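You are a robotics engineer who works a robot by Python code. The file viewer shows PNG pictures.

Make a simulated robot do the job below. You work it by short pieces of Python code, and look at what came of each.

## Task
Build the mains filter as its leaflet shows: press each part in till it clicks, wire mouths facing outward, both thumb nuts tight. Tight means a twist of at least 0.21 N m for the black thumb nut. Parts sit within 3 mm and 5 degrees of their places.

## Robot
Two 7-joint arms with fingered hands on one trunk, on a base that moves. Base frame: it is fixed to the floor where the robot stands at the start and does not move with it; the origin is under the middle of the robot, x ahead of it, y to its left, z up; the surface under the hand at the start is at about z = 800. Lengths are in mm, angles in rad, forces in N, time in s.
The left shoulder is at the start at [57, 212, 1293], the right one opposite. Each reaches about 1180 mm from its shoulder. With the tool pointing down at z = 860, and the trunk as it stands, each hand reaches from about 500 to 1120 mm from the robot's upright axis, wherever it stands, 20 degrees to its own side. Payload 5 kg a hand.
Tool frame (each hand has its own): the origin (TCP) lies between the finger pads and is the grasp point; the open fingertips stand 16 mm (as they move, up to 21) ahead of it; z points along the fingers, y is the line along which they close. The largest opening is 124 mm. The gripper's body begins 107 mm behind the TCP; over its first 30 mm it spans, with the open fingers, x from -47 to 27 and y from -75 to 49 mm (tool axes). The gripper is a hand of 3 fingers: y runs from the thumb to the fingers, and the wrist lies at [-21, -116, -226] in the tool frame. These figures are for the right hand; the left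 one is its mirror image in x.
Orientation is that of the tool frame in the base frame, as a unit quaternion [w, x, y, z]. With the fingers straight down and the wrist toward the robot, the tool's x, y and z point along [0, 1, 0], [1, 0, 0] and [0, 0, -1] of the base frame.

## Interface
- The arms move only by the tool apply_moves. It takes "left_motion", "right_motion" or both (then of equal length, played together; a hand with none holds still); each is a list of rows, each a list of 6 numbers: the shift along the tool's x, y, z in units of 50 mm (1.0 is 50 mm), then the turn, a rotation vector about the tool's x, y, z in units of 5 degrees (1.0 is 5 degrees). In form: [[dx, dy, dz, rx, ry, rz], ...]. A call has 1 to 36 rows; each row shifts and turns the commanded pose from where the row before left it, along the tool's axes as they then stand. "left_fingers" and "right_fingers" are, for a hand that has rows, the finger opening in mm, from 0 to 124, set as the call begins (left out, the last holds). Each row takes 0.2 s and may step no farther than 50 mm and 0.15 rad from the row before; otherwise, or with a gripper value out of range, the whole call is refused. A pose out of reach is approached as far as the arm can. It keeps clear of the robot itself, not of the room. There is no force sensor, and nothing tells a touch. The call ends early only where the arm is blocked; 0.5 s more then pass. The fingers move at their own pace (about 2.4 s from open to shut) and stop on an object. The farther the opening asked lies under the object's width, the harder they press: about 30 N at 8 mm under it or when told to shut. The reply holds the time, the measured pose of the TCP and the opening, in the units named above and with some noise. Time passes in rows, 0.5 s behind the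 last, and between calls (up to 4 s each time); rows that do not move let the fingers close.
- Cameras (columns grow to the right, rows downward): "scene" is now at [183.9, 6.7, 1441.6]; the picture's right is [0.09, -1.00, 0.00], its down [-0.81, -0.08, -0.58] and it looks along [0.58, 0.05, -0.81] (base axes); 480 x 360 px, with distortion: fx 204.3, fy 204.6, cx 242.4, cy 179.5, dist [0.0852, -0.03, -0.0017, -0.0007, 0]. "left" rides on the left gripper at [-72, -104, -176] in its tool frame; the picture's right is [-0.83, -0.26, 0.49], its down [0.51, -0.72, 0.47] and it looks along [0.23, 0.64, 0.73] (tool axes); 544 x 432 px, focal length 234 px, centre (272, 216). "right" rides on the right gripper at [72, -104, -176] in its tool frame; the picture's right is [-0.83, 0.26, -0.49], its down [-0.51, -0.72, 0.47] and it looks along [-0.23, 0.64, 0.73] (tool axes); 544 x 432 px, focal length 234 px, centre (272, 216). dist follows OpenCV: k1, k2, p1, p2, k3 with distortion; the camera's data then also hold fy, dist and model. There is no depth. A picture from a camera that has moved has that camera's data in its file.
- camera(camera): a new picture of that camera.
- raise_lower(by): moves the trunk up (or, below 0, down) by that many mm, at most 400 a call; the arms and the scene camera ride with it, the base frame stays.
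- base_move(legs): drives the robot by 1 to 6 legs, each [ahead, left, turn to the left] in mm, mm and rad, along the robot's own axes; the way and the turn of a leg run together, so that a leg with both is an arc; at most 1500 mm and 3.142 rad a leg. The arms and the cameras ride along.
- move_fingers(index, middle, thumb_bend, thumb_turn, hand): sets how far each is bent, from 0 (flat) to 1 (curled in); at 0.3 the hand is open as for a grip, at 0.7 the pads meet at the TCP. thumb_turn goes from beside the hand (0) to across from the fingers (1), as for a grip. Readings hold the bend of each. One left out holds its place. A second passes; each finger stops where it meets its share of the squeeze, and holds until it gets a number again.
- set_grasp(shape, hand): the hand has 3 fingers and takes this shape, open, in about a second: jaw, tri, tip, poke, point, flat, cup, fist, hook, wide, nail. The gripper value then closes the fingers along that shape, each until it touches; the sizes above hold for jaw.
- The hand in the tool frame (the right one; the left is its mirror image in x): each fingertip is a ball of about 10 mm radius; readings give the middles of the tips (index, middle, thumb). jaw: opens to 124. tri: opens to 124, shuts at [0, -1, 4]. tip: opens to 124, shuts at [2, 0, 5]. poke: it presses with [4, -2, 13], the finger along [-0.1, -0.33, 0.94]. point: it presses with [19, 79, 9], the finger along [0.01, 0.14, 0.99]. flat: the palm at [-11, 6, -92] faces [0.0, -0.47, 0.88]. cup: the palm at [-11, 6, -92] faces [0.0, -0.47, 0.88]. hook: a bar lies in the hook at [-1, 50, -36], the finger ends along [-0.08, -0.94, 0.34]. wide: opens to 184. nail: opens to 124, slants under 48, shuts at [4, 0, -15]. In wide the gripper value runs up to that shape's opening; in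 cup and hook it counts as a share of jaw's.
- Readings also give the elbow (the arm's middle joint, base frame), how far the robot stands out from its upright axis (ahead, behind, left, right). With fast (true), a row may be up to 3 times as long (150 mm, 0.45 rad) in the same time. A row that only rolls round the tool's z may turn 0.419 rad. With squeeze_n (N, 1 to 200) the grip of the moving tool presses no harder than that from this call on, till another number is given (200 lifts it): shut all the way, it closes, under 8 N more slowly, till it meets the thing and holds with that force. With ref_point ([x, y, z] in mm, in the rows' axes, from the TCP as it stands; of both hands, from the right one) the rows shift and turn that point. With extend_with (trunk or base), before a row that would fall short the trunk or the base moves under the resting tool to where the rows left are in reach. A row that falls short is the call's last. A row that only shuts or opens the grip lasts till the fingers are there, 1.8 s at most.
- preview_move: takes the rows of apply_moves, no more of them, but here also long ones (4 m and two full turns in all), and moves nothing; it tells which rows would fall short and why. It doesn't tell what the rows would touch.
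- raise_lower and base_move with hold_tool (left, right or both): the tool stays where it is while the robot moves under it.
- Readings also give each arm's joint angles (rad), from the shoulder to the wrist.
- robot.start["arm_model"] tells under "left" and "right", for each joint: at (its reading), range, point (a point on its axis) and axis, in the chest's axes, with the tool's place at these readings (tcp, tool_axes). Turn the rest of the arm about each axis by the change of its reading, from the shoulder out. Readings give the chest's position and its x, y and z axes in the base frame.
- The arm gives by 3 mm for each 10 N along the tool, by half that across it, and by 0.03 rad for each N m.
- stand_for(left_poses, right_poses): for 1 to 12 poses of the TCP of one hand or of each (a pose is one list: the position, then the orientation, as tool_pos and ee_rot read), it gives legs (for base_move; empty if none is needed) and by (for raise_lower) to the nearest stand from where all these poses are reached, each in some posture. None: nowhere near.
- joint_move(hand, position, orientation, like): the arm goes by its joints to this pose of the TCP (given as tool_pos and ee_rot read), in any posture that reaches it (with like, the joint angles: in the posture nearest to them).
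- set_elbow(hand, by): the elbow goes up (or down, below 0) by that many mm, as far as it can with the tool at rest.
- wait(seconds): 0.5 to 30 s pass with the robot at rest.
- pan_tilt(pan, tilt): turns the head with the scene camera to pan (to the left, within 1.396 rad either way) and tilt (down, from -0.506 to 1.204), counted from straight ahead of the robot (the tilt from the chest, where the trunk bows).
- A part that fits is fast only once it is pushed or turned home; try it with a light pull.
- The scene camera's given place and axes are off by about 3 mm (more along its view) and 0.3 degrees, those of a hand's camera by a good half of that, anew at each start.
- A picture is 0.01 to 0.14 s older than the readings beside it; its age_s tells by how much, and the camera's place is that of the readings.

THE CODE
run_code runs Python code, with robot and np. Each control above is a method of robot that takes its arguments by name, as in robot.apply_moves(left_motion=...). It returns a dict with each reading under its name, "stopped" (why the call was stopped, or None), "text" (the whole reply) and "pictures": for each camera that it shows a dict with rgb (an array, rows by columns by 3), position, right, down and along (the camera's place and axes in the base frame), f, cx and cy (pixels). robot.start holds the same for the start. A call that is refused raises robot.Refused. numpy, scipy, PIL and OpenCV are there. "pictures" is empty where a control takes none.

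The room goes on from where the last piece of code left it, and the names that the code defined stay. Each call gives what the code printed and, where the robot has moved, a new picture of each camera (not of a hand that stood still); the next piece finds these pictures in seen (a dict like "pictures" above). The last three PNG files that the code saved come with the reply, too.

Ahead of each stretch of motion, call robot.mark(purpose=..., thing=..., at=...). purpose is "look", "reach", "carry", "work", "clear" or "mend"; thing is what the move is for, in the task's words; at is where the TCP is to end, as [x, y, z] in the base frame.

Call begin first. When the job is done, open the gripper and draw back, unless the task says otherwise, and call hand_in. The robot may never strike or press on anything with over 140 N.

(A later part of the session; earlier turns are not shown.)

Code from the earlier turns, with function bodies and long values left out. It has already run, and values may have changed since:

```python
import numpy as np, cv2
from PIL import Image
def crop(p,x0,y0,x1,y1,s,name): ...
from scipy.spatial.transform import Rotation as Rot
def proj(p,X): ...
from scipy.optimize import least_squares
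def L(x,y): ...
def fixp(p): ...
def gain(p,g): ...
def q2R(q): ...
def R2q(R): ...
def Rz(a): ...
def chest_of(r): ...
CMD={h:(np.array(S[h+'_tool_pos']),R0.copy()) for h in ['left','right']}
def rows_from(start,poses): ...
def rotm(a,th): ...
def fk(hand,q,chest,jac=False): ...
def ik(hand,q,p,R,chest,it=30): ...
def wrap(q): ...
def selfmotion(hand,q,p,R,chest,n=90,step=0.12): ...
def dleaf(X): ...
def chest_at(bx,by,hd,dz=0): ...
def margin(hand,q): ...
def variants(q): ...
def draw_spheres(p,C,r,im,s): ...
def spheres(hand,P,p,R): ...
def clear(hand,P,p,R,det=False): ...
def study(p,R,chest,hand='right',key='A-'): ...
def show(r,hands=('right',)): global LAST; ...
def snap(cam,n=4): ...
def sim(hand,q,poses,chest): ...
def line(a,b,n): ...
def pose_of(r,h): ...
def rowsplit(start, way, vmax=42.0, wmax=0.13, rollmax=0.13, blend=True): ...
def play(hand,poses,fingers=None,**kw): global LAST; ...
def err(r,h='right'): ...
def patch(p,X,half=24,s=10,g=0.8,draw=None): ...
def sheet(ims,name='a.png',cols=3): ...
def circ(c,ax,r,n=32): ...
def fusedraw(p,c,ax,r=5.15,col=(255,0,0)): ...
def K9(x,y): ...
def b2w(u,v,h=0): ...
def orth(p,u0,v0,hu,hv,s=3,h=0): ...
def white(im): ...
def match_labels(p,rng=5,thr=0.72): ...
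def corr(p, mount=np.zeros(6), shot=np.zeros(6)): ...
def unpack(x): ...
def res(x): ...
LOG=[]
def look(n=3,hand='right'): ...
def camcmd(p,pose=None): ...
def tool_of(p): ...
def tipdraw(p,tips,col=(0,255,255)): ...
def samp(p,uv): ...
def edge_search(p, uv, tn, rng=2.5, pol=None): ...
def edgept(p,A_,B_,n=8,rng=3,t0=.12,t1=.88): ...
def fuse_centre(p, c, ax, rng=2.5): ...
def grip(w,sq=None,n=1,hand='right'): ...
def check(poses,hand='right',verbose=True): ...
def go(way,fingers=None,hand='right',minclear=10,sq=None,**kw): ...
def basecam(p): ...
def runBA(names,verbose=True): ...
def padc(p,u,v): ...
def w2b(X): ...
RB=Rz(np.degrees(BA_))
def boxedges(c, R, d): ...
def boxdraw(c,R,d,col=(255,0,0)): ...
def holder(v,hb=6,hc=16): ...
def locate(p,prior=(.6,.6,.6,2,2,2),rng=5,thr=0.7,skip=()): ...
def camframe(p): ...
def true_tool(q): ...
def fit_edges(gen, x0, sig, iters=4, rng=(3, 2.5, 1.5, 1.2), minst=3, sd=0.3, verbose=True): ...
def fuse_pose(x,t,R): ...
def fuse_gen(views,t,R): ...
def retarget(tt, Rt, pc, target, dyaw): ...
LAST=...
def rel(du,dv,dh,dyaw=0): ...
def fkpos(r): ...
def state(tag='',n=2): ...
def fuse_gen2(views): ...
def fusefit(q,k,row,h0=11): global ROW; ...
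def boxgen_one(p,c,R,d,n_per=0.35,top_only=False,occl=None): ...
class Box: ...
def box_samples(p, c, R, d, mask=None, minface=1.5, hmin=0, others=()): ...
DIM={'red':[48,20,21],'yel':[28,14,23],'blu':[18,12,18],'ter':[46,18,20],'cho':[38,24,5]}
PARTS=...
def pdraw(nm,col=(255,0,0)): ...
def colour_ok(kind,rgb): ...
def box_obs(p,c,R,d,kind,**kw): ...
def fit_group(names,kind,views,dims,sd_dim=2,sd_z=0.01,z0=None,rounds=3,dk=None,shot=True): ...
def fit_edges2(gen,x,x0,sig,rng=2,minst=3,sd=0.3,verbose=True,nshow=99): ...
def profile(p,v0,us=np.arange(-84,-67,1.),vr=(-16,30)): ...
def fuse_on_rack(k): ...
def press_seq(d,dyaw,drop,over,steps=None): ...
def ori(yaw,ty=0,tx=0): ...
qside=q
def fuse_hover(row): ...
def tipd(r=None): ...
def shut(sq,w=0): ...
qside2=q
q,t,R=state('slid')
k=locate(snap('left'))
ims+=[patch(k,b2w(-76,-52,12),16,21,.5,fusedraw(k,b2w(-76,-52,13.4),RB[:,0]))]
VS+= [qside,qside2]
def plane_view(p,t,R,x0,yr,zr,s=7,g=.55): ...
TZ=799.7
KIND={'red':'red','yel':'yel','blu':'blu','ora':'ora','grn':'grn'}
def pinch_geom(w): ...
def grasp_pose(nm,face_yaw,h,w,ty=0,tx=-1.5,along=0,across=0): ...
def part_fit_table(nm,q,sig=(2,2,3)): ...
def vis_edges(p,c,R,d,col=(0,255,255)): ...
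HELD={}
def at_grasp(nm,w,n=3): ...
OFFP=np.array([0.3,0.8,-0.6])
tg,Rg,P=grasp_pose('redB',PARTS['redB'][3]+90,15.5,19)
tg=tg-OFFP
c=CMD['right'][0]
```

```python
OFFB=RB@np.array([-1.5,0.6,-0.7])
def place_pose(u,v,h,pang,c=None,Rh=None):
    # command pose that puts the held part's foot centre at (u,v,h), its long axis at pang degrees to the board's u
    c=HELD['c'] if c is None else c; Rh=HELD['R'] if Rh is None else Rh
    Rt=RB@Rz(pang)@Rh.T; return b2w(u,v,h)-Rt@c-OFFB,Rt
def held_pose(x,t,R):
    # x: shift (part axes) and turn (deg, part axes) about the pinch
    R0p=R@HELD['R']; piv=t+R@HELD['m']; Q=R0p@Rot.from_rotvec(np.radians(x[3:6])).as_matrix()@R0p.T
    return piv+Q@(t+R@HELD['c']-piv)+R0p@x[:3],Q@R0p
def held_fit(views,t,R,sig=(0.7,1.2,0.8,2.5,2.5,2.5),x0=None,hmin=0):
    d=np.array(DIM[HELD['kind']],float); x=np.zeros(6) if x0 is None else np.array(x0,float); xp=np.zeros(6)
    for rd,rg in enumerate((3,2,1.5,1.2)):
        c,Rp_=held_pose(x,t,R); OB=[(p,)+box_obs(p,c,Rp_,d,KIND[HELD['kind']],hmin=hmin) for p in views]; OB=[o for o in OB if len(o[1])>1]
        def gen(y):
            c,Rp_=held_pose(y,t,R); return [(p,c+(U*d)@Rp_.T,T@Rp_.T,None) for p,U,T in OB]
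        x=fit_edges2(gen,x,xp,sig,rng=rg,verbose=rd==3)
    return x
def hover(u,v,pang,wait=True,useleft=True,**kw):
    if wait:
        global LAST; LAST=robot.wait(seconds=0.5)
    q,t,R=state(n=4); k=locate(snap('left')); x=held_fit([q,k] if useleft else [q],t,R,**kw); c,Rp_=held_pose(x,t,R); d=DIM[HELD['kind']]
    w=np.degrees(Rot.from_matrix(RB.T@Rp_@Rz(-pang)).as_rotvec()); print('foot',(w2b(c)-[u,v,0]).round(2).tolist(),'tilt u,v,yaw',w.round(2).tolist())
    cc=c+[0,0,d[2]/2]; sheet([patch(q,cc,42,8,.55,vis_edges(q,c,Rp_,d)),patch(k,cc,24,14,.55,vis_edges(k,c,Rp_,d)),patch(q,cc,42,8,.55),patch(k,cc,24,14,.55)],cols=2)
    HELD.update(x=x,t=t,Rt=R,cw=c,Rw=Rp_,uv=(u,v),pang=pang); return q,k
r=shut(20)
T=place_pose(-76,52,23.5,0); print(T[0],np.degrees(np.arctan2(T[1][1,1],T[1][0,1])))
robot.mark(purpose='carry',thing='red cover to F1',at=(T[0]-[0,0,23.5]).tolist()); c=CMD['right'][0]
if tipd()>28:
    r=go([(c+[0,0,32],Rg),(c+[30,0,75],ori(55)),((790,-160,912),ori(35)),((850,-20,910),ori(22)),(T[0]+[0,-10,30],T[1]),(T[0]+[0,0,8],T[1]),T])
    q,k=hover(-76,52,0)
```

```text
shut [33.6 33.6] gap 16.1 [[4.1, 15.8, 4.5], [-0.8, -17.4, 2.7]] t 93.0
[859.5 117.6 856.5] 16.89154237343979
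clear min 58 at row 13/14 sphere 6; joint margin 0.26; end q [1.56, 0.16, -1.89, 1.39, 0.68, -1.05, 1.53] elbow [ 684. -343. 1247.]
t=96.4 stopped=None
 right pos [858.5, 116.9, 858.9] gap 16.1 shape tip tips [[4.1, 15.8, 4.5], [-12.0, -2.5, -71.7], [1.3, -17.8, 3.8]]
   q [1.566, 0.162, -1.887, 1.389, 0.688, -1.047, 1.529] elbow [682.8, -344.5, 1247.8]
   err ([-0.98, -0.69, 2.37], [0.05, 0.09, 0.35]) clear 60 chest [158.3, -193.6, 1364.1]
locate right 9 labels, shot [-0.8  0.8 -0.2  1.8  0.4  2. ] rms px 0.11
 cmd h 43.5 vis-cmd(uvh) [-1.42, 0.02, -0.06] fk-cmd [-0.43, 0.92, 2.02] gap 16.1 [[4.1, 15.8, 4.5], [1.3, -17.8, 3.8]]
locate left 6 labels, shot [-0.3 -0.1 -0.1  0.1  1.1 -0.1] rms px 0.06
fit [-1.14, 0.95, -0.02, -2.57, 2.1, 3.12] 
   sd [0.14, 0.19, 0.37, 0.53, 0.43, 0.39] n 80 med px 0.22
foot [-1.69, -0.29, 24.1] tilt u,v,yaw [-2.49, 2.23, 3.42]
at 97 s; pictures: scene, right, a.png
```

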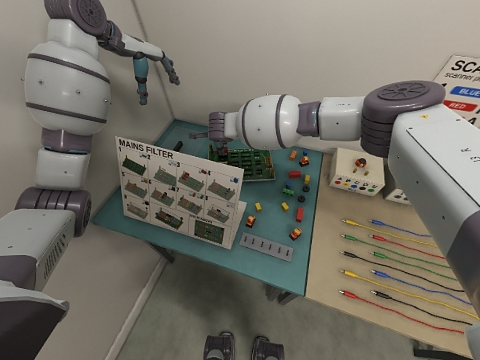

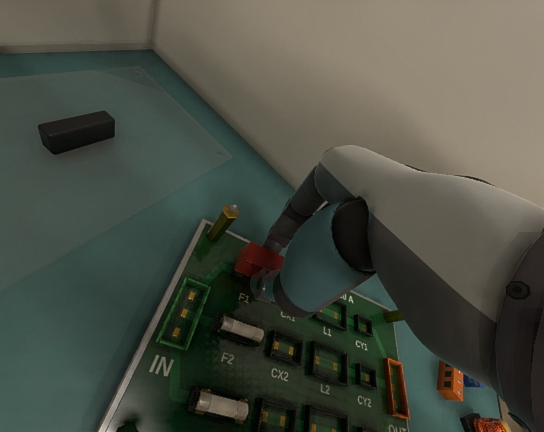

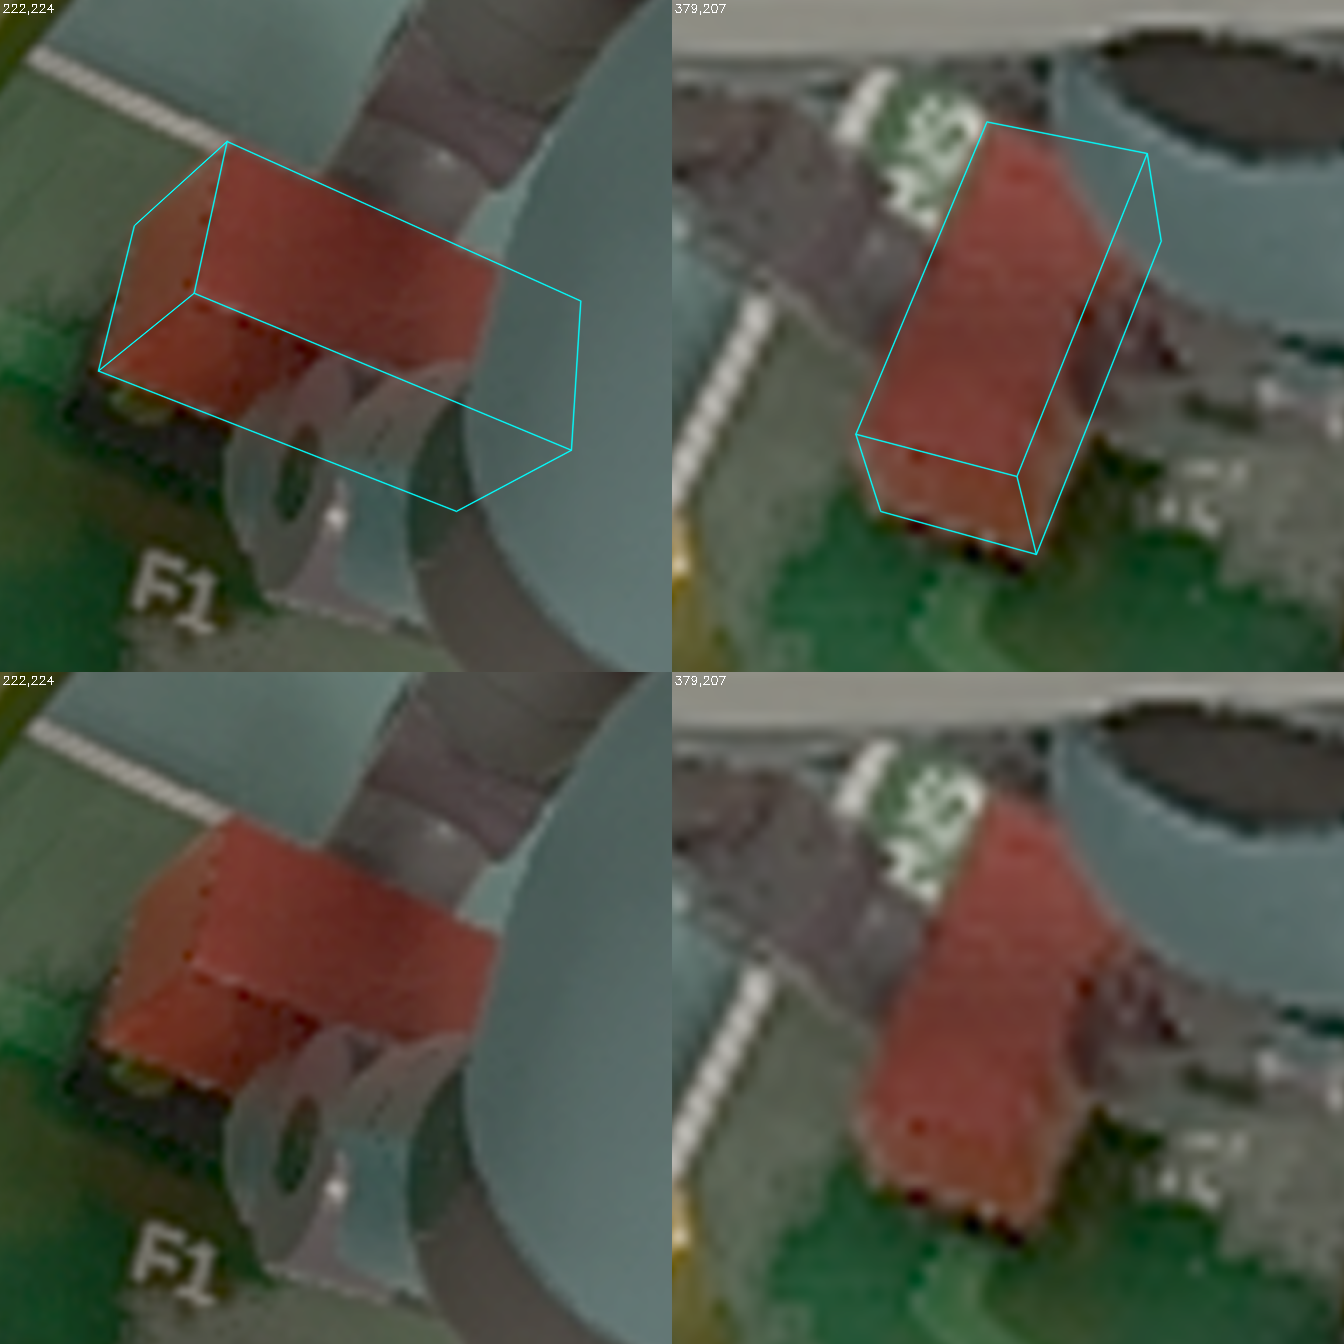

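```python
def aligned(h,du=0,dv=0,gain_=1.0):
    u,v=HELD['uv']; Q=RB@Rz(HELD['pang'])@HELD['Rw'].T; Q=Rot.from_rotvec(Rot.from_matrix(Q).as_rotvec()*gain_).as_matrix()
    tn=b2w(u+du,v+dv,h)+Q@(HELD['t']-HELD['cw']); c0,R0_=HELD['cmd']
    return (c0+tn-HELD['t'],Q@R0_)
def descend(hs,**kw):
    HELD.setdefault('cmd',CMD['right'])
    return play('right',[aligned(h,**kw) for h in hs])
def seat_view(tag,hexp=0,fit=True):
    q,t,R=state(tag); k=locate(snap('left')); d=DIM[HELD['kind']]; u,v=HELD['uv']
    c,Rp_=held_pose(HELD['x'],t,R); print('  by hand: foot',(w2b(c)-[u,v,0]).round(2).tolist(),'stopped',LAST['stopped'])
    c0=b2w(u,v,hexp); R0_=RB@Rz(HELD['pang']); cc=c0+[0,0,d[2]/2]
    if fit: seat_fit([q,k],HELD['kind'],u,v,HELD['pang'],hexp)
    sheet([patch(q,cc,42,8,.55,vis_edges(q,c0,R0_,d)),patch(k,cc,24,14,.55,vis_edges(k,c0,R0_,d))],cols=2); return q,k
def seat_fit(views,kind,u,v,pang,h0=0,hmin=None,sig=(.5,.5,3,1.5,1.5,1.5)):
    d=np.array(DIM[kind],float); x=np.array([0,0,h0,0,0,0.]); xp=x.copy(); hmin=(0 if kind=='red' else 12) if hmin is None else hmin
    pose=lambda y:(b2w(u+y[0],v+y[1],y[2]),RB@Rot.from_rotvec(np.radians(y[3:])).as_matrix()@Rz(pang))
    for rd,rg in enumerate((2.5,1.8,1.2)):
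        c,Rp_=pose(x); OB=[(p,)+box_obs(p,c,Rp_,d,KIND[kind],hmin=hmin) for p in views]; OB=[o for o in OB if len(o[1])>1]
        if not OB: print('not seen'); return None
        gen=lambda y:[(p,pose(y)[0]+(U*d)@pose(y)[1].T,T@pose(y)[1].T,None) for p,U,T in OB]
        x=fit_edges2(gen,x,xp,sig,rng=rg,verbose=rd==2)
    return x
HELD['cmd']=CMD['right']
robot.mark(purpose='work',thing='press the red cover onto F1',at=aligned(0)[0].tolist())
r=descend([22.5,20,16,11,6]); q,k=seat_view('half',6)
```

```text
locate right 7 labels, shot [-0.4  1.5 -1.1  1.1  0.7  1.5] rms px 0.08
half cmd h 25.5 vis-cmd(uvh) [-1.58, -0.14, -1.42] fk-cmd [0.13, 0.55, -0.18] gap 15.4 [[4.1, 15.8, 4.5], [1.3, -17.8, 3.8]]
locate left 3 labels, shot [-0.2 -0.1 -0.  -0.2  0.6 -0.5] rms px 0.05
  by hand: foot [-0.17, -0.2, 4.64] stopped None
fit [-0.04, -0.21, 5.41, 0.78, -1.53, -1.23] 
   sd [0.18, 0.27, 0.43, 0.53, 0.38, 0.4] n 74 med px 0.21
at 98 s; pictures: scene, right, a.png
```

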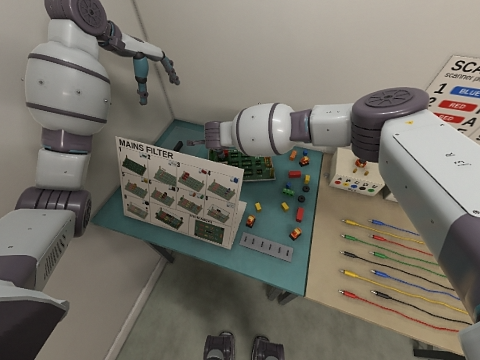

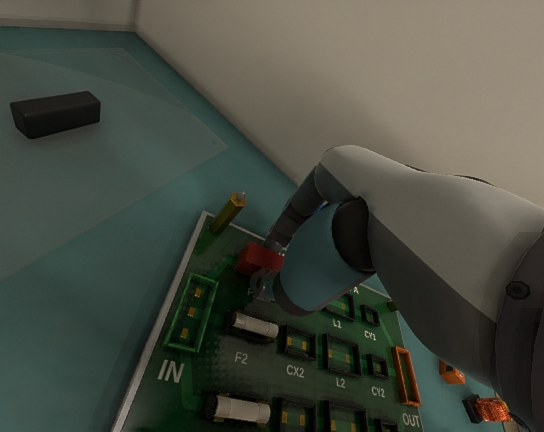

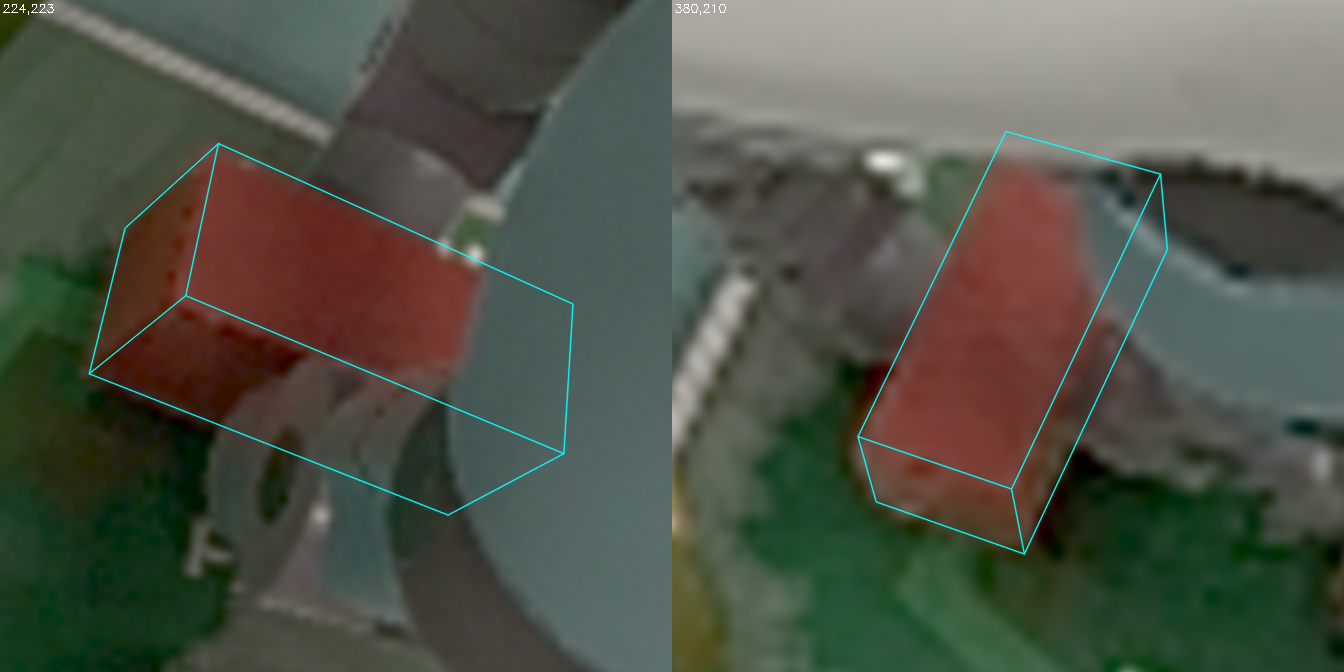

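```python
r=descend([2,-3,-8]); q,k=seat_view('pressed',0)
```

```text
locate right 7 labels, shot [-0.6  1.3  2.1 -0.2  0.6  1.9] rms px 0.1
pressed cmd h 11.5 vis-cmd(uvh) [-1.81, 0.06, 5.42] fk-cmd [-0.88, 0.33, 7.81] gap 16.6 [[4.1, 15.8, 4.5], [1.2, -16.1, 2.9]]
locate left 4 labels, shot [-0.3 -0.5  0.1 -3.   1.2  0.3] rms px 0.06
  by hand: foot [-0.4, 0.03, -2.52] stopped None
fit [0.23, 0.47, -1.25, -0.92, 0.01, -0.95] 
   sd [0.19, 0.28, 0.44, 0.52, 0.35, 0.35] n 77 med px 0.18
at 99 s; pictures: scene, right, a.png
```

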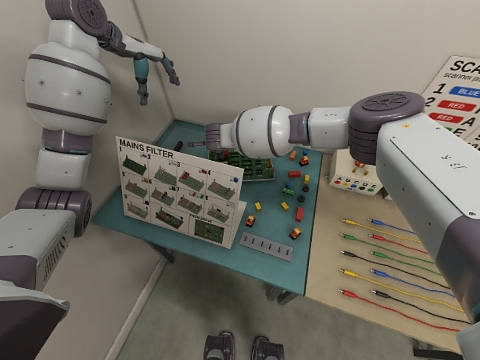

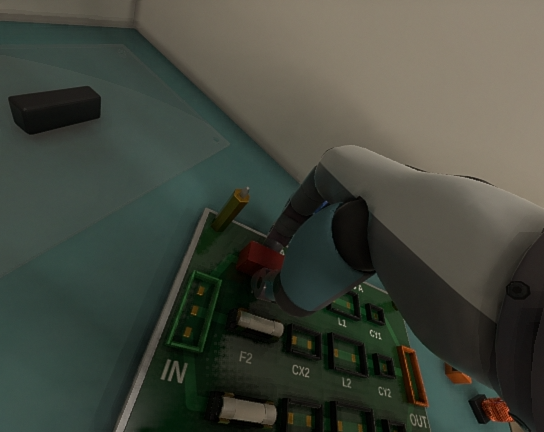

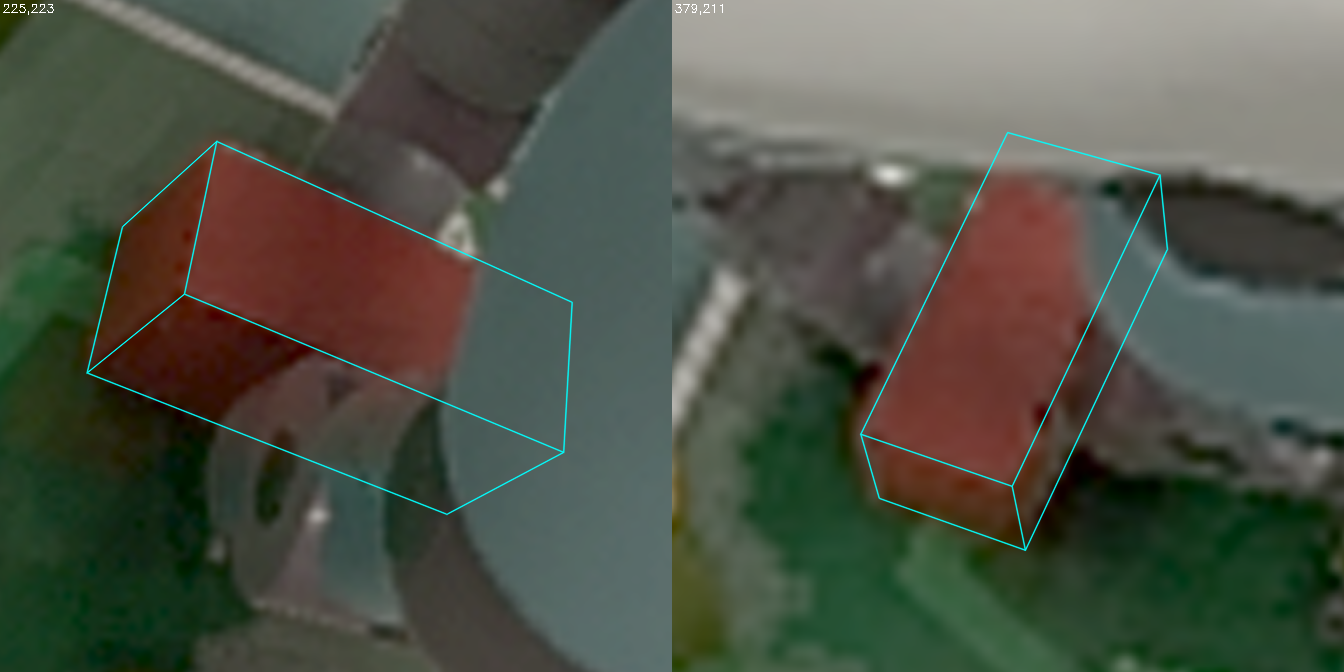

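```python
def pullcheck(thing,hs=(-3,1,4,8,12,16),sq=5):
    robot.mark(purpose='work',thing='light pull on '+thing,at=aligned(hs[-1])[0].tolist())
    r=play('right',[aligned(h) for h in hs],fingers=0,squeeze_n=sq); print('tips',round(tipd(),1)); return seat_view('pulled',0)
q,k=pullcheck('the red cover on F1')
```

```text
tips 35.1
locate right 8 labels, shot [-0.1  1.5 -0.6  1.8  0.1  2.1] rms px 0.07
pulled cmd h 35.5 vis-cmd(uvh) [-2.62, 0.72, -0.58] fk-cmd [-0.57, 1.89, 1.89] gap 13.5 [[2.8, 17.2, 5.2], [-1.1, -17.7, 4.3]]
locate left 4 labels, shot [-0.8 -0.9 -0.  -2.8  3.3 -1.1] rms px 0.06
  by hand: foot [-1.22, 0.68, 15.49] stopped None
fit [0.33, -0.01, 9.15, 6.95, -11.83, 1.3] 
   sd [0.46, 0.4, 1.25, 1.57, 1.24, 1.1] n 18 med px 0.21
at 101 s; pictures: scene, right, a.png
```

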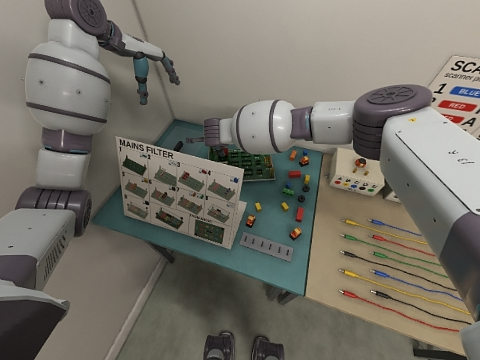

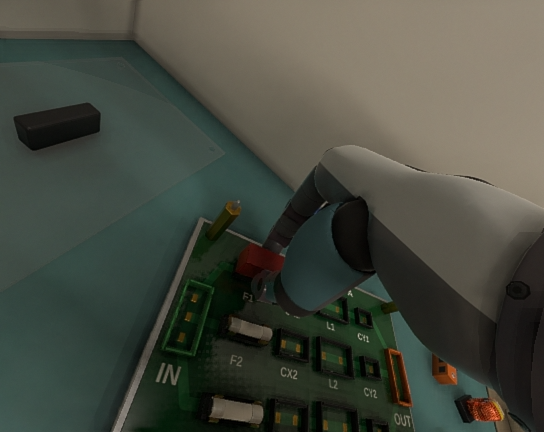

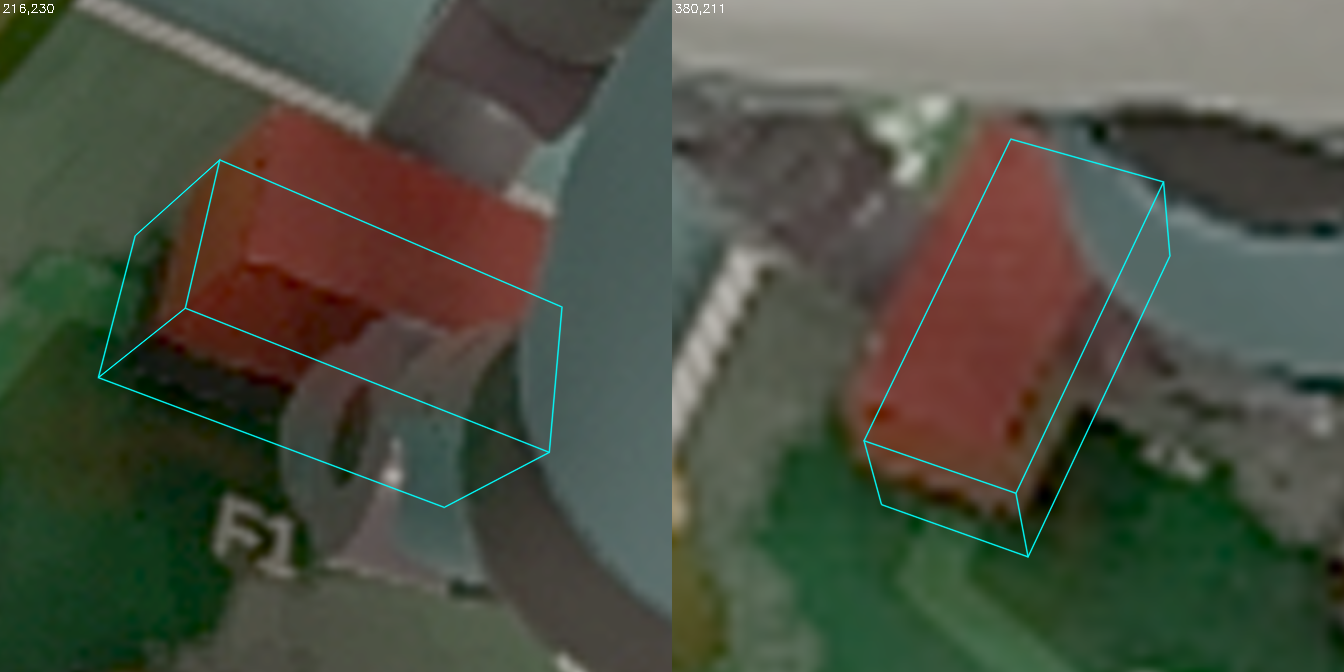

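```python
t,R=true_tool(q); x=held_fit([q,k],t,R,sig=(1,1.2,4,3,4,3),x0=HELD['x']+[0,0,-2,0,0,0]); print(HELD['x']); c,Rp_=held_pose(x,t,R); print(w2b(c),np.degrees(Rot.from_matrix(RB.T@Rp_).as_rotvec()))
d=DIM['red']; cc=c+[0,0,12]; sheet([patch(q,cc,42,8,.55,vis_edges(q,c,Rp_,d)),patch(k,cc,24,14,.55,vis_edges(k,c,Rp_,d))],cols=2)
```

```text
fit [-0.12, 0.43, 0.24, -4.56, 1.23, 2.48] 
   sd [0.15, 0.24, 0.49, 0.6, 0.41, 0.36] n 72 med px 0.19
[-1.1  1.  -0.  -2.6  2.1  3.1]
[-76.   51.5  15.8] [-2.1 -0.7 -0.8]
at 101 s; pictures: a.png
```

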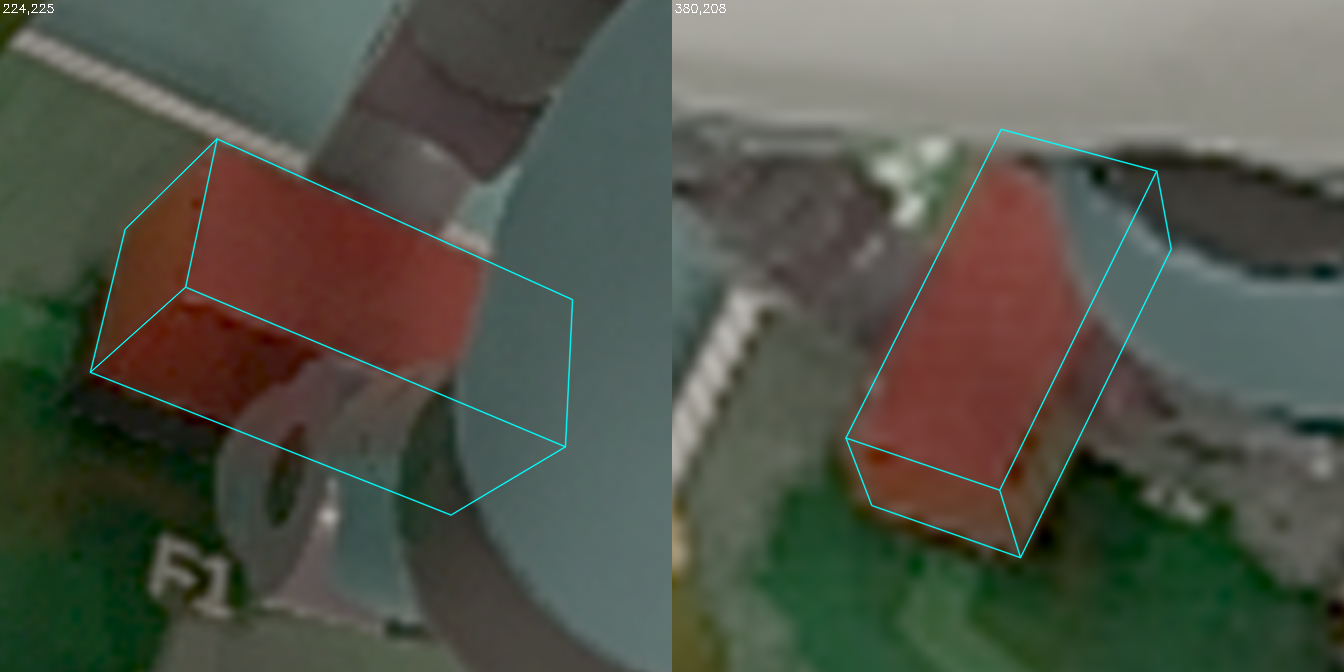

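```python
HELD.update(x=x,t=t,Rt=R,cw=c,Rw=Rp_,cmd=CMD['right'])
def hfit(q,k=None,h0=0):
    u,v=HELD['uv']; return seat_fit([q]+([k] if k else []),HELD['kind'],u,v,HELD['pang'],h0,sig=(.15,.15,4,.7,.7,1))
robot.mark(purpose='mend',thing='red cover, press home again on F1',at=aligned(0)[0].tolist())
r=play('right',[aligned(h,gain_=.6) for h in (19,22,18,13,8,4)],fingers=0,squeeze_n=25)
for h in (None,1.5,-1,-4,-8,-12):
    if h is not None: r=play('right',[aligned(h,gain_=.6)])
    q,t,R=state('h %s'%h); hb=w2b(held_pose(HELD['x'],t,R)[0])[2]; print('   by hand',round(hb,2)); hfit(q,None,max(hb,0))
```

```text
locate right 7 labels, shot [-0.9  1.6  4.6 -0.3 -0.1  3.7] rms px 0.1
h None cmd h 23.7 vis-cmd(uvh) [-2.96, -0.3, 10.13] fk-cmd [-1.81, -0.75, 13.44] gap 13.5 [[6.1, 15.1, 4.9], [-7.1, -14.7, 2.3]]
   by hand 14.71
fit [0.05, -0.04, 11.54, -0.02, 1.38, 0.28] 
   sd [0.15, 0.15, 0.46, 0.57, 0.82, 0.56] n 11 med px 0.24
locate right 7 labels, shot [-0.9  1.7  5.7 -0.2 -0.2  2.9] rms px 0.1
h 1.5 cmd h 21.2 vis-cmd(uvh) [-3.01, -0.32, 12.4] fk-cmd [-1.15, -0.75, 15.81] gap 13.6 [[6.1, 15.1, 4.9], [-8.4, -14.7, 1.7]]
   by hand 14.48
fit [-0.03, 0.01, 14.39, -0.44, -0.44, 0.05] 
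   sd [0.14, 0.15, 0.48, 0.69, 0.58, 0.64] n 15 med px 0.4
locate right 7 labels, shot [-0.1  2.1  6.2 -0.2 -0.1  2.3] rms px 0.11
h -1 cmd h 18.7 vis-cmd(uvh) [-3.2, -0.13, 14.46] fk-cmd [-2.81, -0.11, 16.89] gap 13.9 [[6.1, 15.1, 4.9], [-8.4, -14.7, 1.7]]
   by hand 14.03
fit [0.11, -0.05, 12.12, 0.38, 1.27, 1.29] 
   sd [0.18, 0.16, 0.48, 0.64, 0.81, 0.83] n 13 med px 0.22
locate right 7 labels, shot [-0.2  2.1  7.3  0.1  0.1  2.2] rms px 0.11
h -4 cmd h 15.7 vis-cmd(uvh) [-3.18, -0.19, 16.95] fk-cmd [-2.7, -0.92, 18.57] gap 14.0 [[6.1, 15.1, 4.9], [-8.4, -14.7, 1.7]]
   by hand 13.53
fit [0.07, -0.04, 15.62, -0.49, -0.18, 1.28] 
   sd [0.16, 0.15, 0.57, 0.71, 0.53, 0.55] n 17 med px 0.35
locate right 7 labels, shot [-1.1  2.3  8.7 -0.  -0.2  1.9] rms px 0.12
h -8 cmd h 11.7 vis-cmd(uvh) [-3.72, 0.05, 18.62] fk-cmd [-3.16, -0.13, 20.52] gap 14.6 [[6.1, 15.1, 4.9], [-9.4, -14.0, 1.0]]
   by hand 11.2
fit [0.0, -0.01, 12.03, 0.07, 0.71, 0.77] 
   sd [0.14, 0.15, 0.41, 0.55, 0.57, 0.59] n 10 med px 0.12
locate right 8 labels, shot [-1.3  1.9  6.2  0.6 -0.4  1.3] rms px 0.13
h -12 cmd h 7.7 vis-cmd(uvh) [-3.81, -0.13, 14.87] fk-cmd [-1.67, -0.27, 15.75] gap 14.6 [[6.9, 14.2, 4.5], [-11.0, -14.6, 0.7]]
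   by hand 3.45
fit [-0.01, 0.03, 3.14, -0.15, -0.75, 1.94] 
   sd [0.15, 0.15, 0.56, 0.59, 0.57, 0.61] n 12 med px 0.15
at 105 s; pictures: scene, right, left
```

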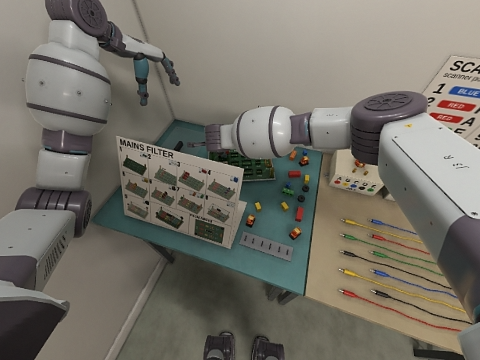

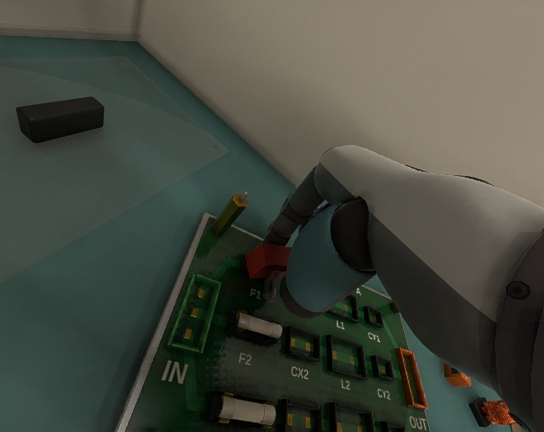

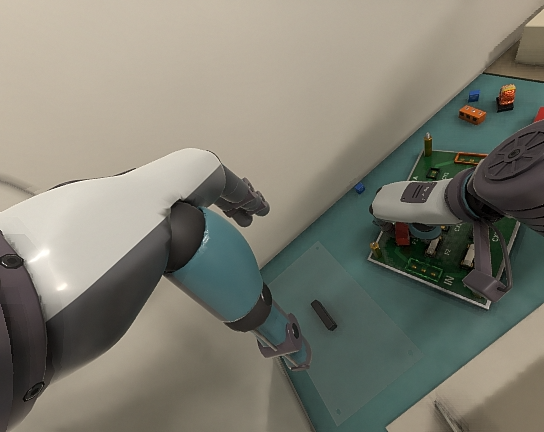

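```python
k=locate(snap('left')); cc=b2w(-76,52,15); ims=[patch(q,cc,42,8,.55),patch(k,cc,24,14,.55)]
for i in (-6,-2): qq=locate(LOG[i]); ims.append(patch(qq,cc,42,8,.55,vis_edges(qq,b2w(-76,52,14),RB,DIM['red'])))
sheet(ims,cols=2)
```

```text
locate left 3 labels, shot [-0.3 -0.7  0.1 -4.1  1.2 -0.7] rms px 0.04
locate right 7 labels, shot [-0.9  1.6  4.6 -0.3 -0.1  3.7] rms px 0.1
locate right 7 labels, shot [-1.1  2.3  8.7 -0.  -0.2  1.9] rms px 0.12
at 105 s; pictures: a.png
```

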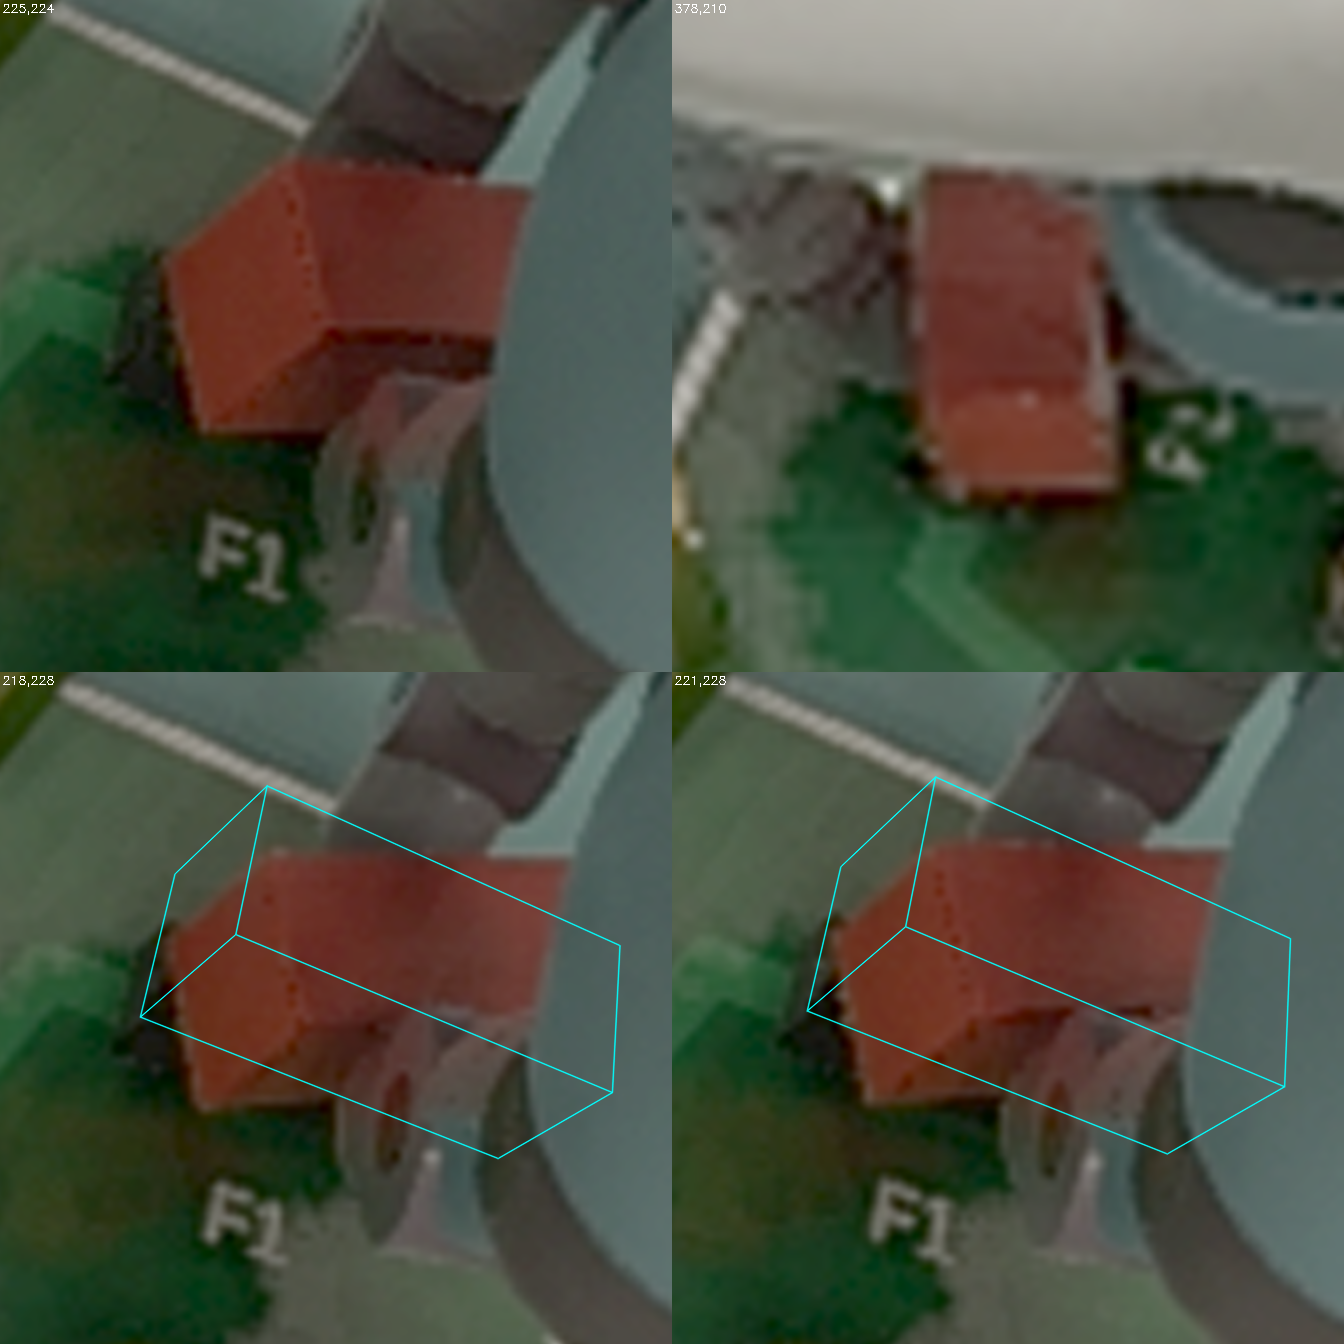

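```python
r=play('right',[rel(0,0,7),rel(0,0,13),rel(0,0,17),rel(0,0,20)],fingers=0,squeeze_n=10); r=grip(None)
q,t,R=state('lifted',4); k=locate(snap('left')); cc=b2w(-76,52,30)
sheet([patch(q,cc,42,8,.55),patch(k,cc,24,14,.55)],cols=2)
```

```text
locate right 8 labels, shot [ 0.2  1.7 -0.   1.5 -0.   3.1] rms px 0.1
lifted cmd h 27.7 vis-cmd(uvh) [-1.84, 0.48, -0.46] fk-cmd [-1.48, 0.75, 0.21] gap 13.2 [[3.9, 14.8, 5.2], [-9.2, -18.4, 2.2]]
locate left 4 labels, shot [-0.3  0.4 -0.   1.2  1.3 -0.3] rms px 0.06
at 108 s; pictures: scene, right, left, a.png
```

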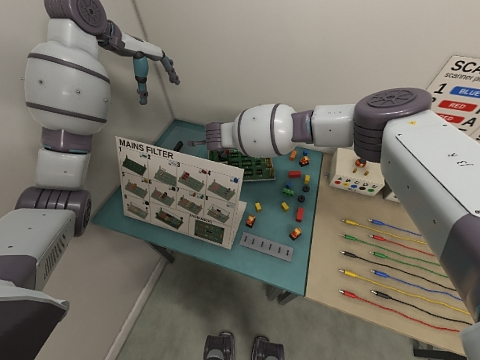

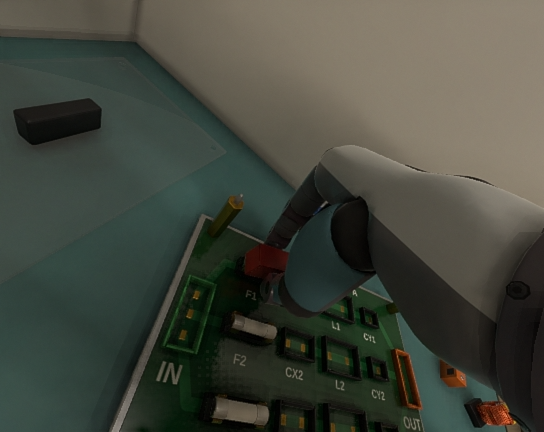

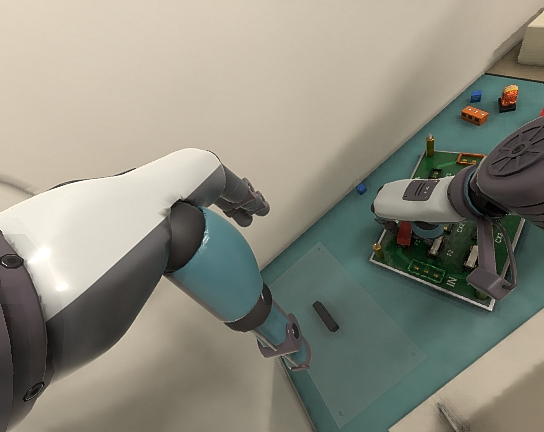

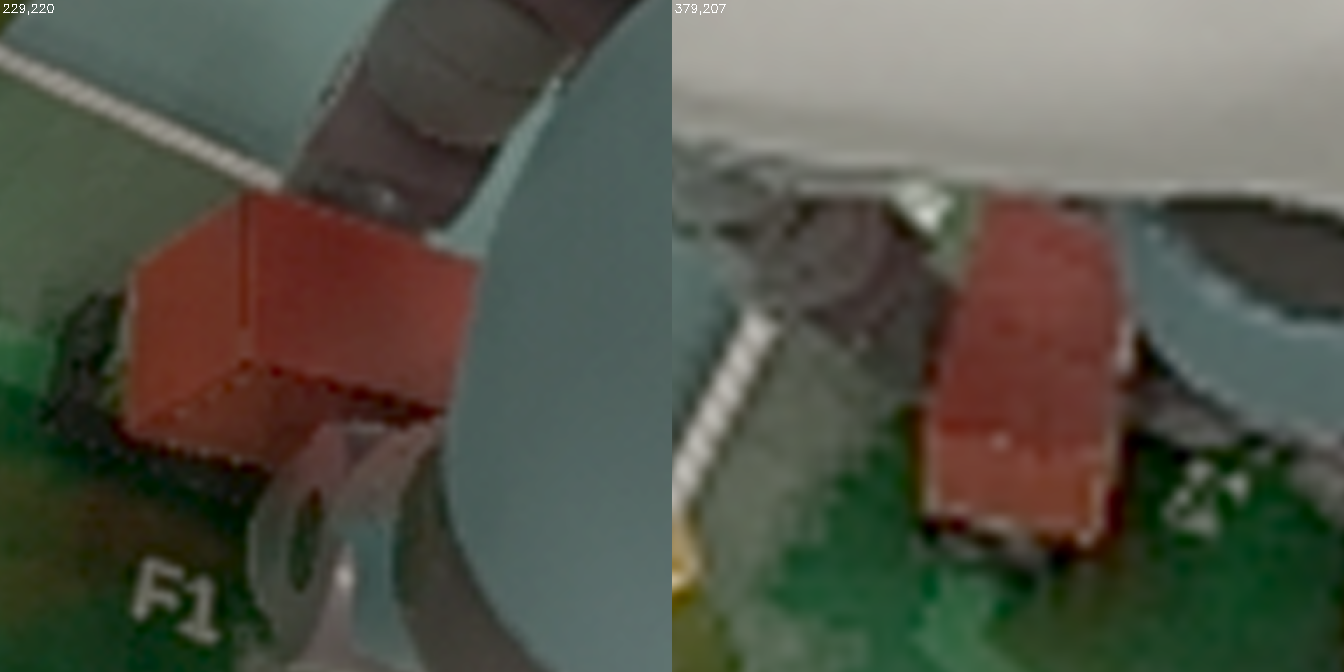

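```python
def pp(o,s,x,y): return np.array([o[0]+(x+.5)/s-.5,o[1]+(y+.5)/s-.5])
d=np.array(DIM['red']); cor=lambda a,b,c_:np.array([a*d[0]/2,b*d[1]/2,c_*d[2]])
ob=[(q,cor(-1,1,1),pp((229,220),8,247,188)),(q,cor(-1,-1,1),pp((229,220),8,247,365)),(q,cor(-1,1,0),pp((229,220),8,135,270)),(q,cor(-1,-1,0),pp((229,220),8,127,430)),
(k,cor(-1,1,1),pp((379,207),14,253,425)),(k,cor(-1,-1,1),pp((379,207),14,433,440)),(k,cor(-1,1,0),pp((379,207),14,256,515)),(k,cor(-1,-1,0),pp((379,207),14,423,540))]
def ps(y): return b2w(-76+y[0],52+y[1],y[2]),RB@Rot.from_rotvec(np.radians(y[3:])).as_matrix()
f=least_squares(lambda y:np.concatenate([proj(p,ps(y)[0]+ps(y)[1]@X)[0]-uv for p,X,uv in ob]),[0,0,20,0,0,15]); print(f.x,f.fun)
c,Rp_=ps(f.x); HELD.update(c=R.T@(c-t),R=R.T@Rp_)
x=held_fit([q,k],t,R,sig=(2,2,3,4,4,4)); c,Rp_=held_pose(x,t,R); print(w2b(c),np.degrees(Rot.from_matrix(RB.T@Rp_).as_rotvec()))
print('tips in the part frame',[Rp_.T@(t+R@np.array(a)-c) for a in LAST['right_fingertips'][::2]])
cc=c+[0,0,12]; sheet([patch(q,cc,42,8,.55,vis_edges(q,c,Rp_,d)),patch(k,cc,24,14,.55,vis_edges(k,c,Rp_,d))],cols=2)
```

```text
[ 3.2 -0.5 18.3  2.7  4.8 12.1] [ 0.3  0.2  0.5 -0.  -0.3 -0.3  0.1  0.4  0.   0.4 -0.7  1.3  0.1 -0.3 -0.2 -0.1]
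fit [-1.0, -0.8, 0.46, -2.12, 0.7, -0.93] 
   sd [0.28, 0.21, 0.47, 0.42, 0.41, 0.36] n 71 med px 0.2
[-73.6  50.3  18.8] [ 0.5  5.3 11.3]
tips in the part frame [array([ 0.2, 16.7,  4.3]), array([  2. , -19.1,   5.3])]
at 108 s; pictures: a.png
```

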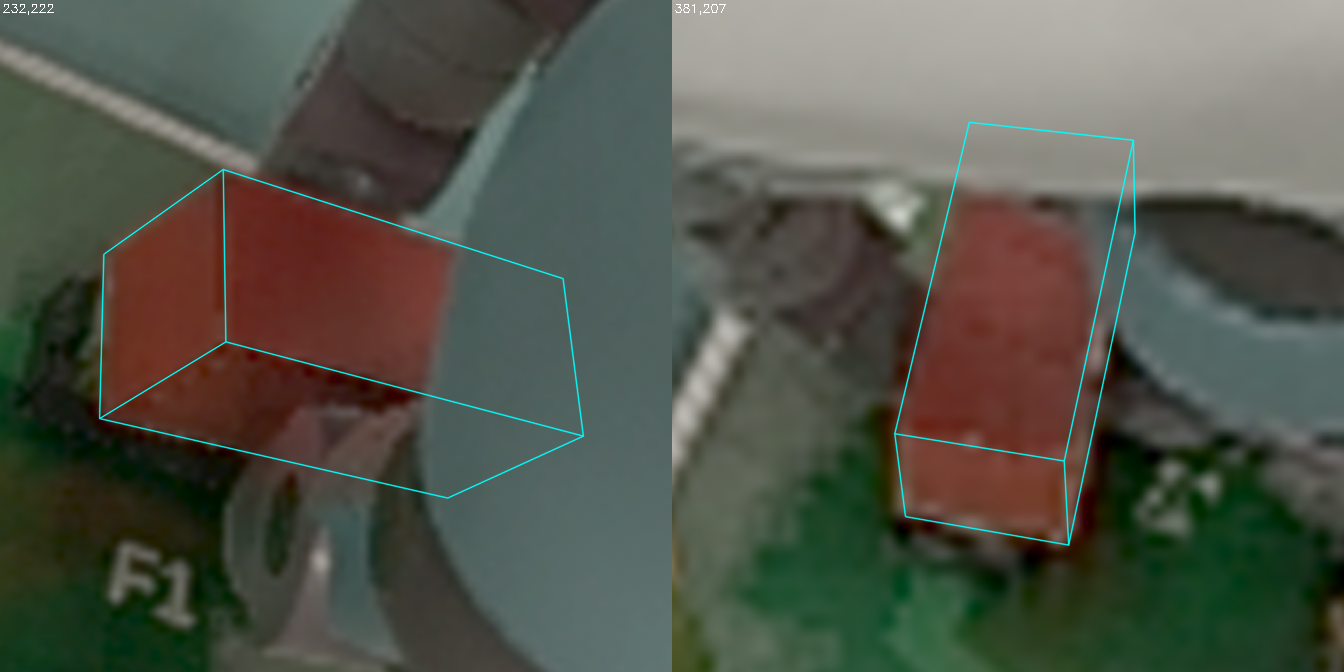

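```python
HELD.update(c=R.T@(c-t),R=R.T@Rp_,x=np.zeros(6),t=t,Rt=R,cw=c,Rw=Rp_,cmd=CMD['right'])
a1=aligned(22.5); r=go([rel(0,0,3),a1],vmax=8,wmax=0.08); q,k=hover(-76,52,0,sig=(1,1,1,3,3,3))
```

```text
clear min 19 at row 4/5 sphere 6; joint margin 0.44; end q [1.53, 0.04, -1.91, 1.3, 0.63, -1.32, 1.71] elbow [ 671. -287. 1232.]
t=109.6 stopped=None
 right pos [859.4, 121.2, 843.8] gap 13.2 shape tip tips [[3.9, 14.8, 5.2], [-11.7, -3.1, -70.4], [-9.2, -18.4, 2.2]]
   q [1.534, 0.038, -1.909, 1.292, 0.623, -1.318, 1.709] elbow [671.1, -286.8, 1230.0]
   err ([-0.64, 1.28, -0.51], [-0.13, -0.26, 0.18]) clear 17 chest [158.2, -194.1, 1362.7]
locate right 8 labels, shot [-1.9  1.8 -1.1  0.7 -0.   2.3] rms px 0.06
 cmd h 31.3 vis-cmd(uvh) [-3.1, -0.25, -1.66] fk-cmd [-1.34, 0.06, -0.74] gap 13.2 [[3.9, 14.8, 5.2], [-9.2, -18.4, 2.2]]
few labels ['CY1']
fit [0.28, -0.23, -0.09, -0.73, -0.53, -0.23] 
   sd [0.4, 0.39, 0.68, 0.55, 0.43, 0.43] n 56 med px 0.31
foot [-0.92, -1.01, 21.25] tilt u,v,yaw [-0.58, -0.74, -0.32]
at 110 s; pictures: scene, right, a.png
```

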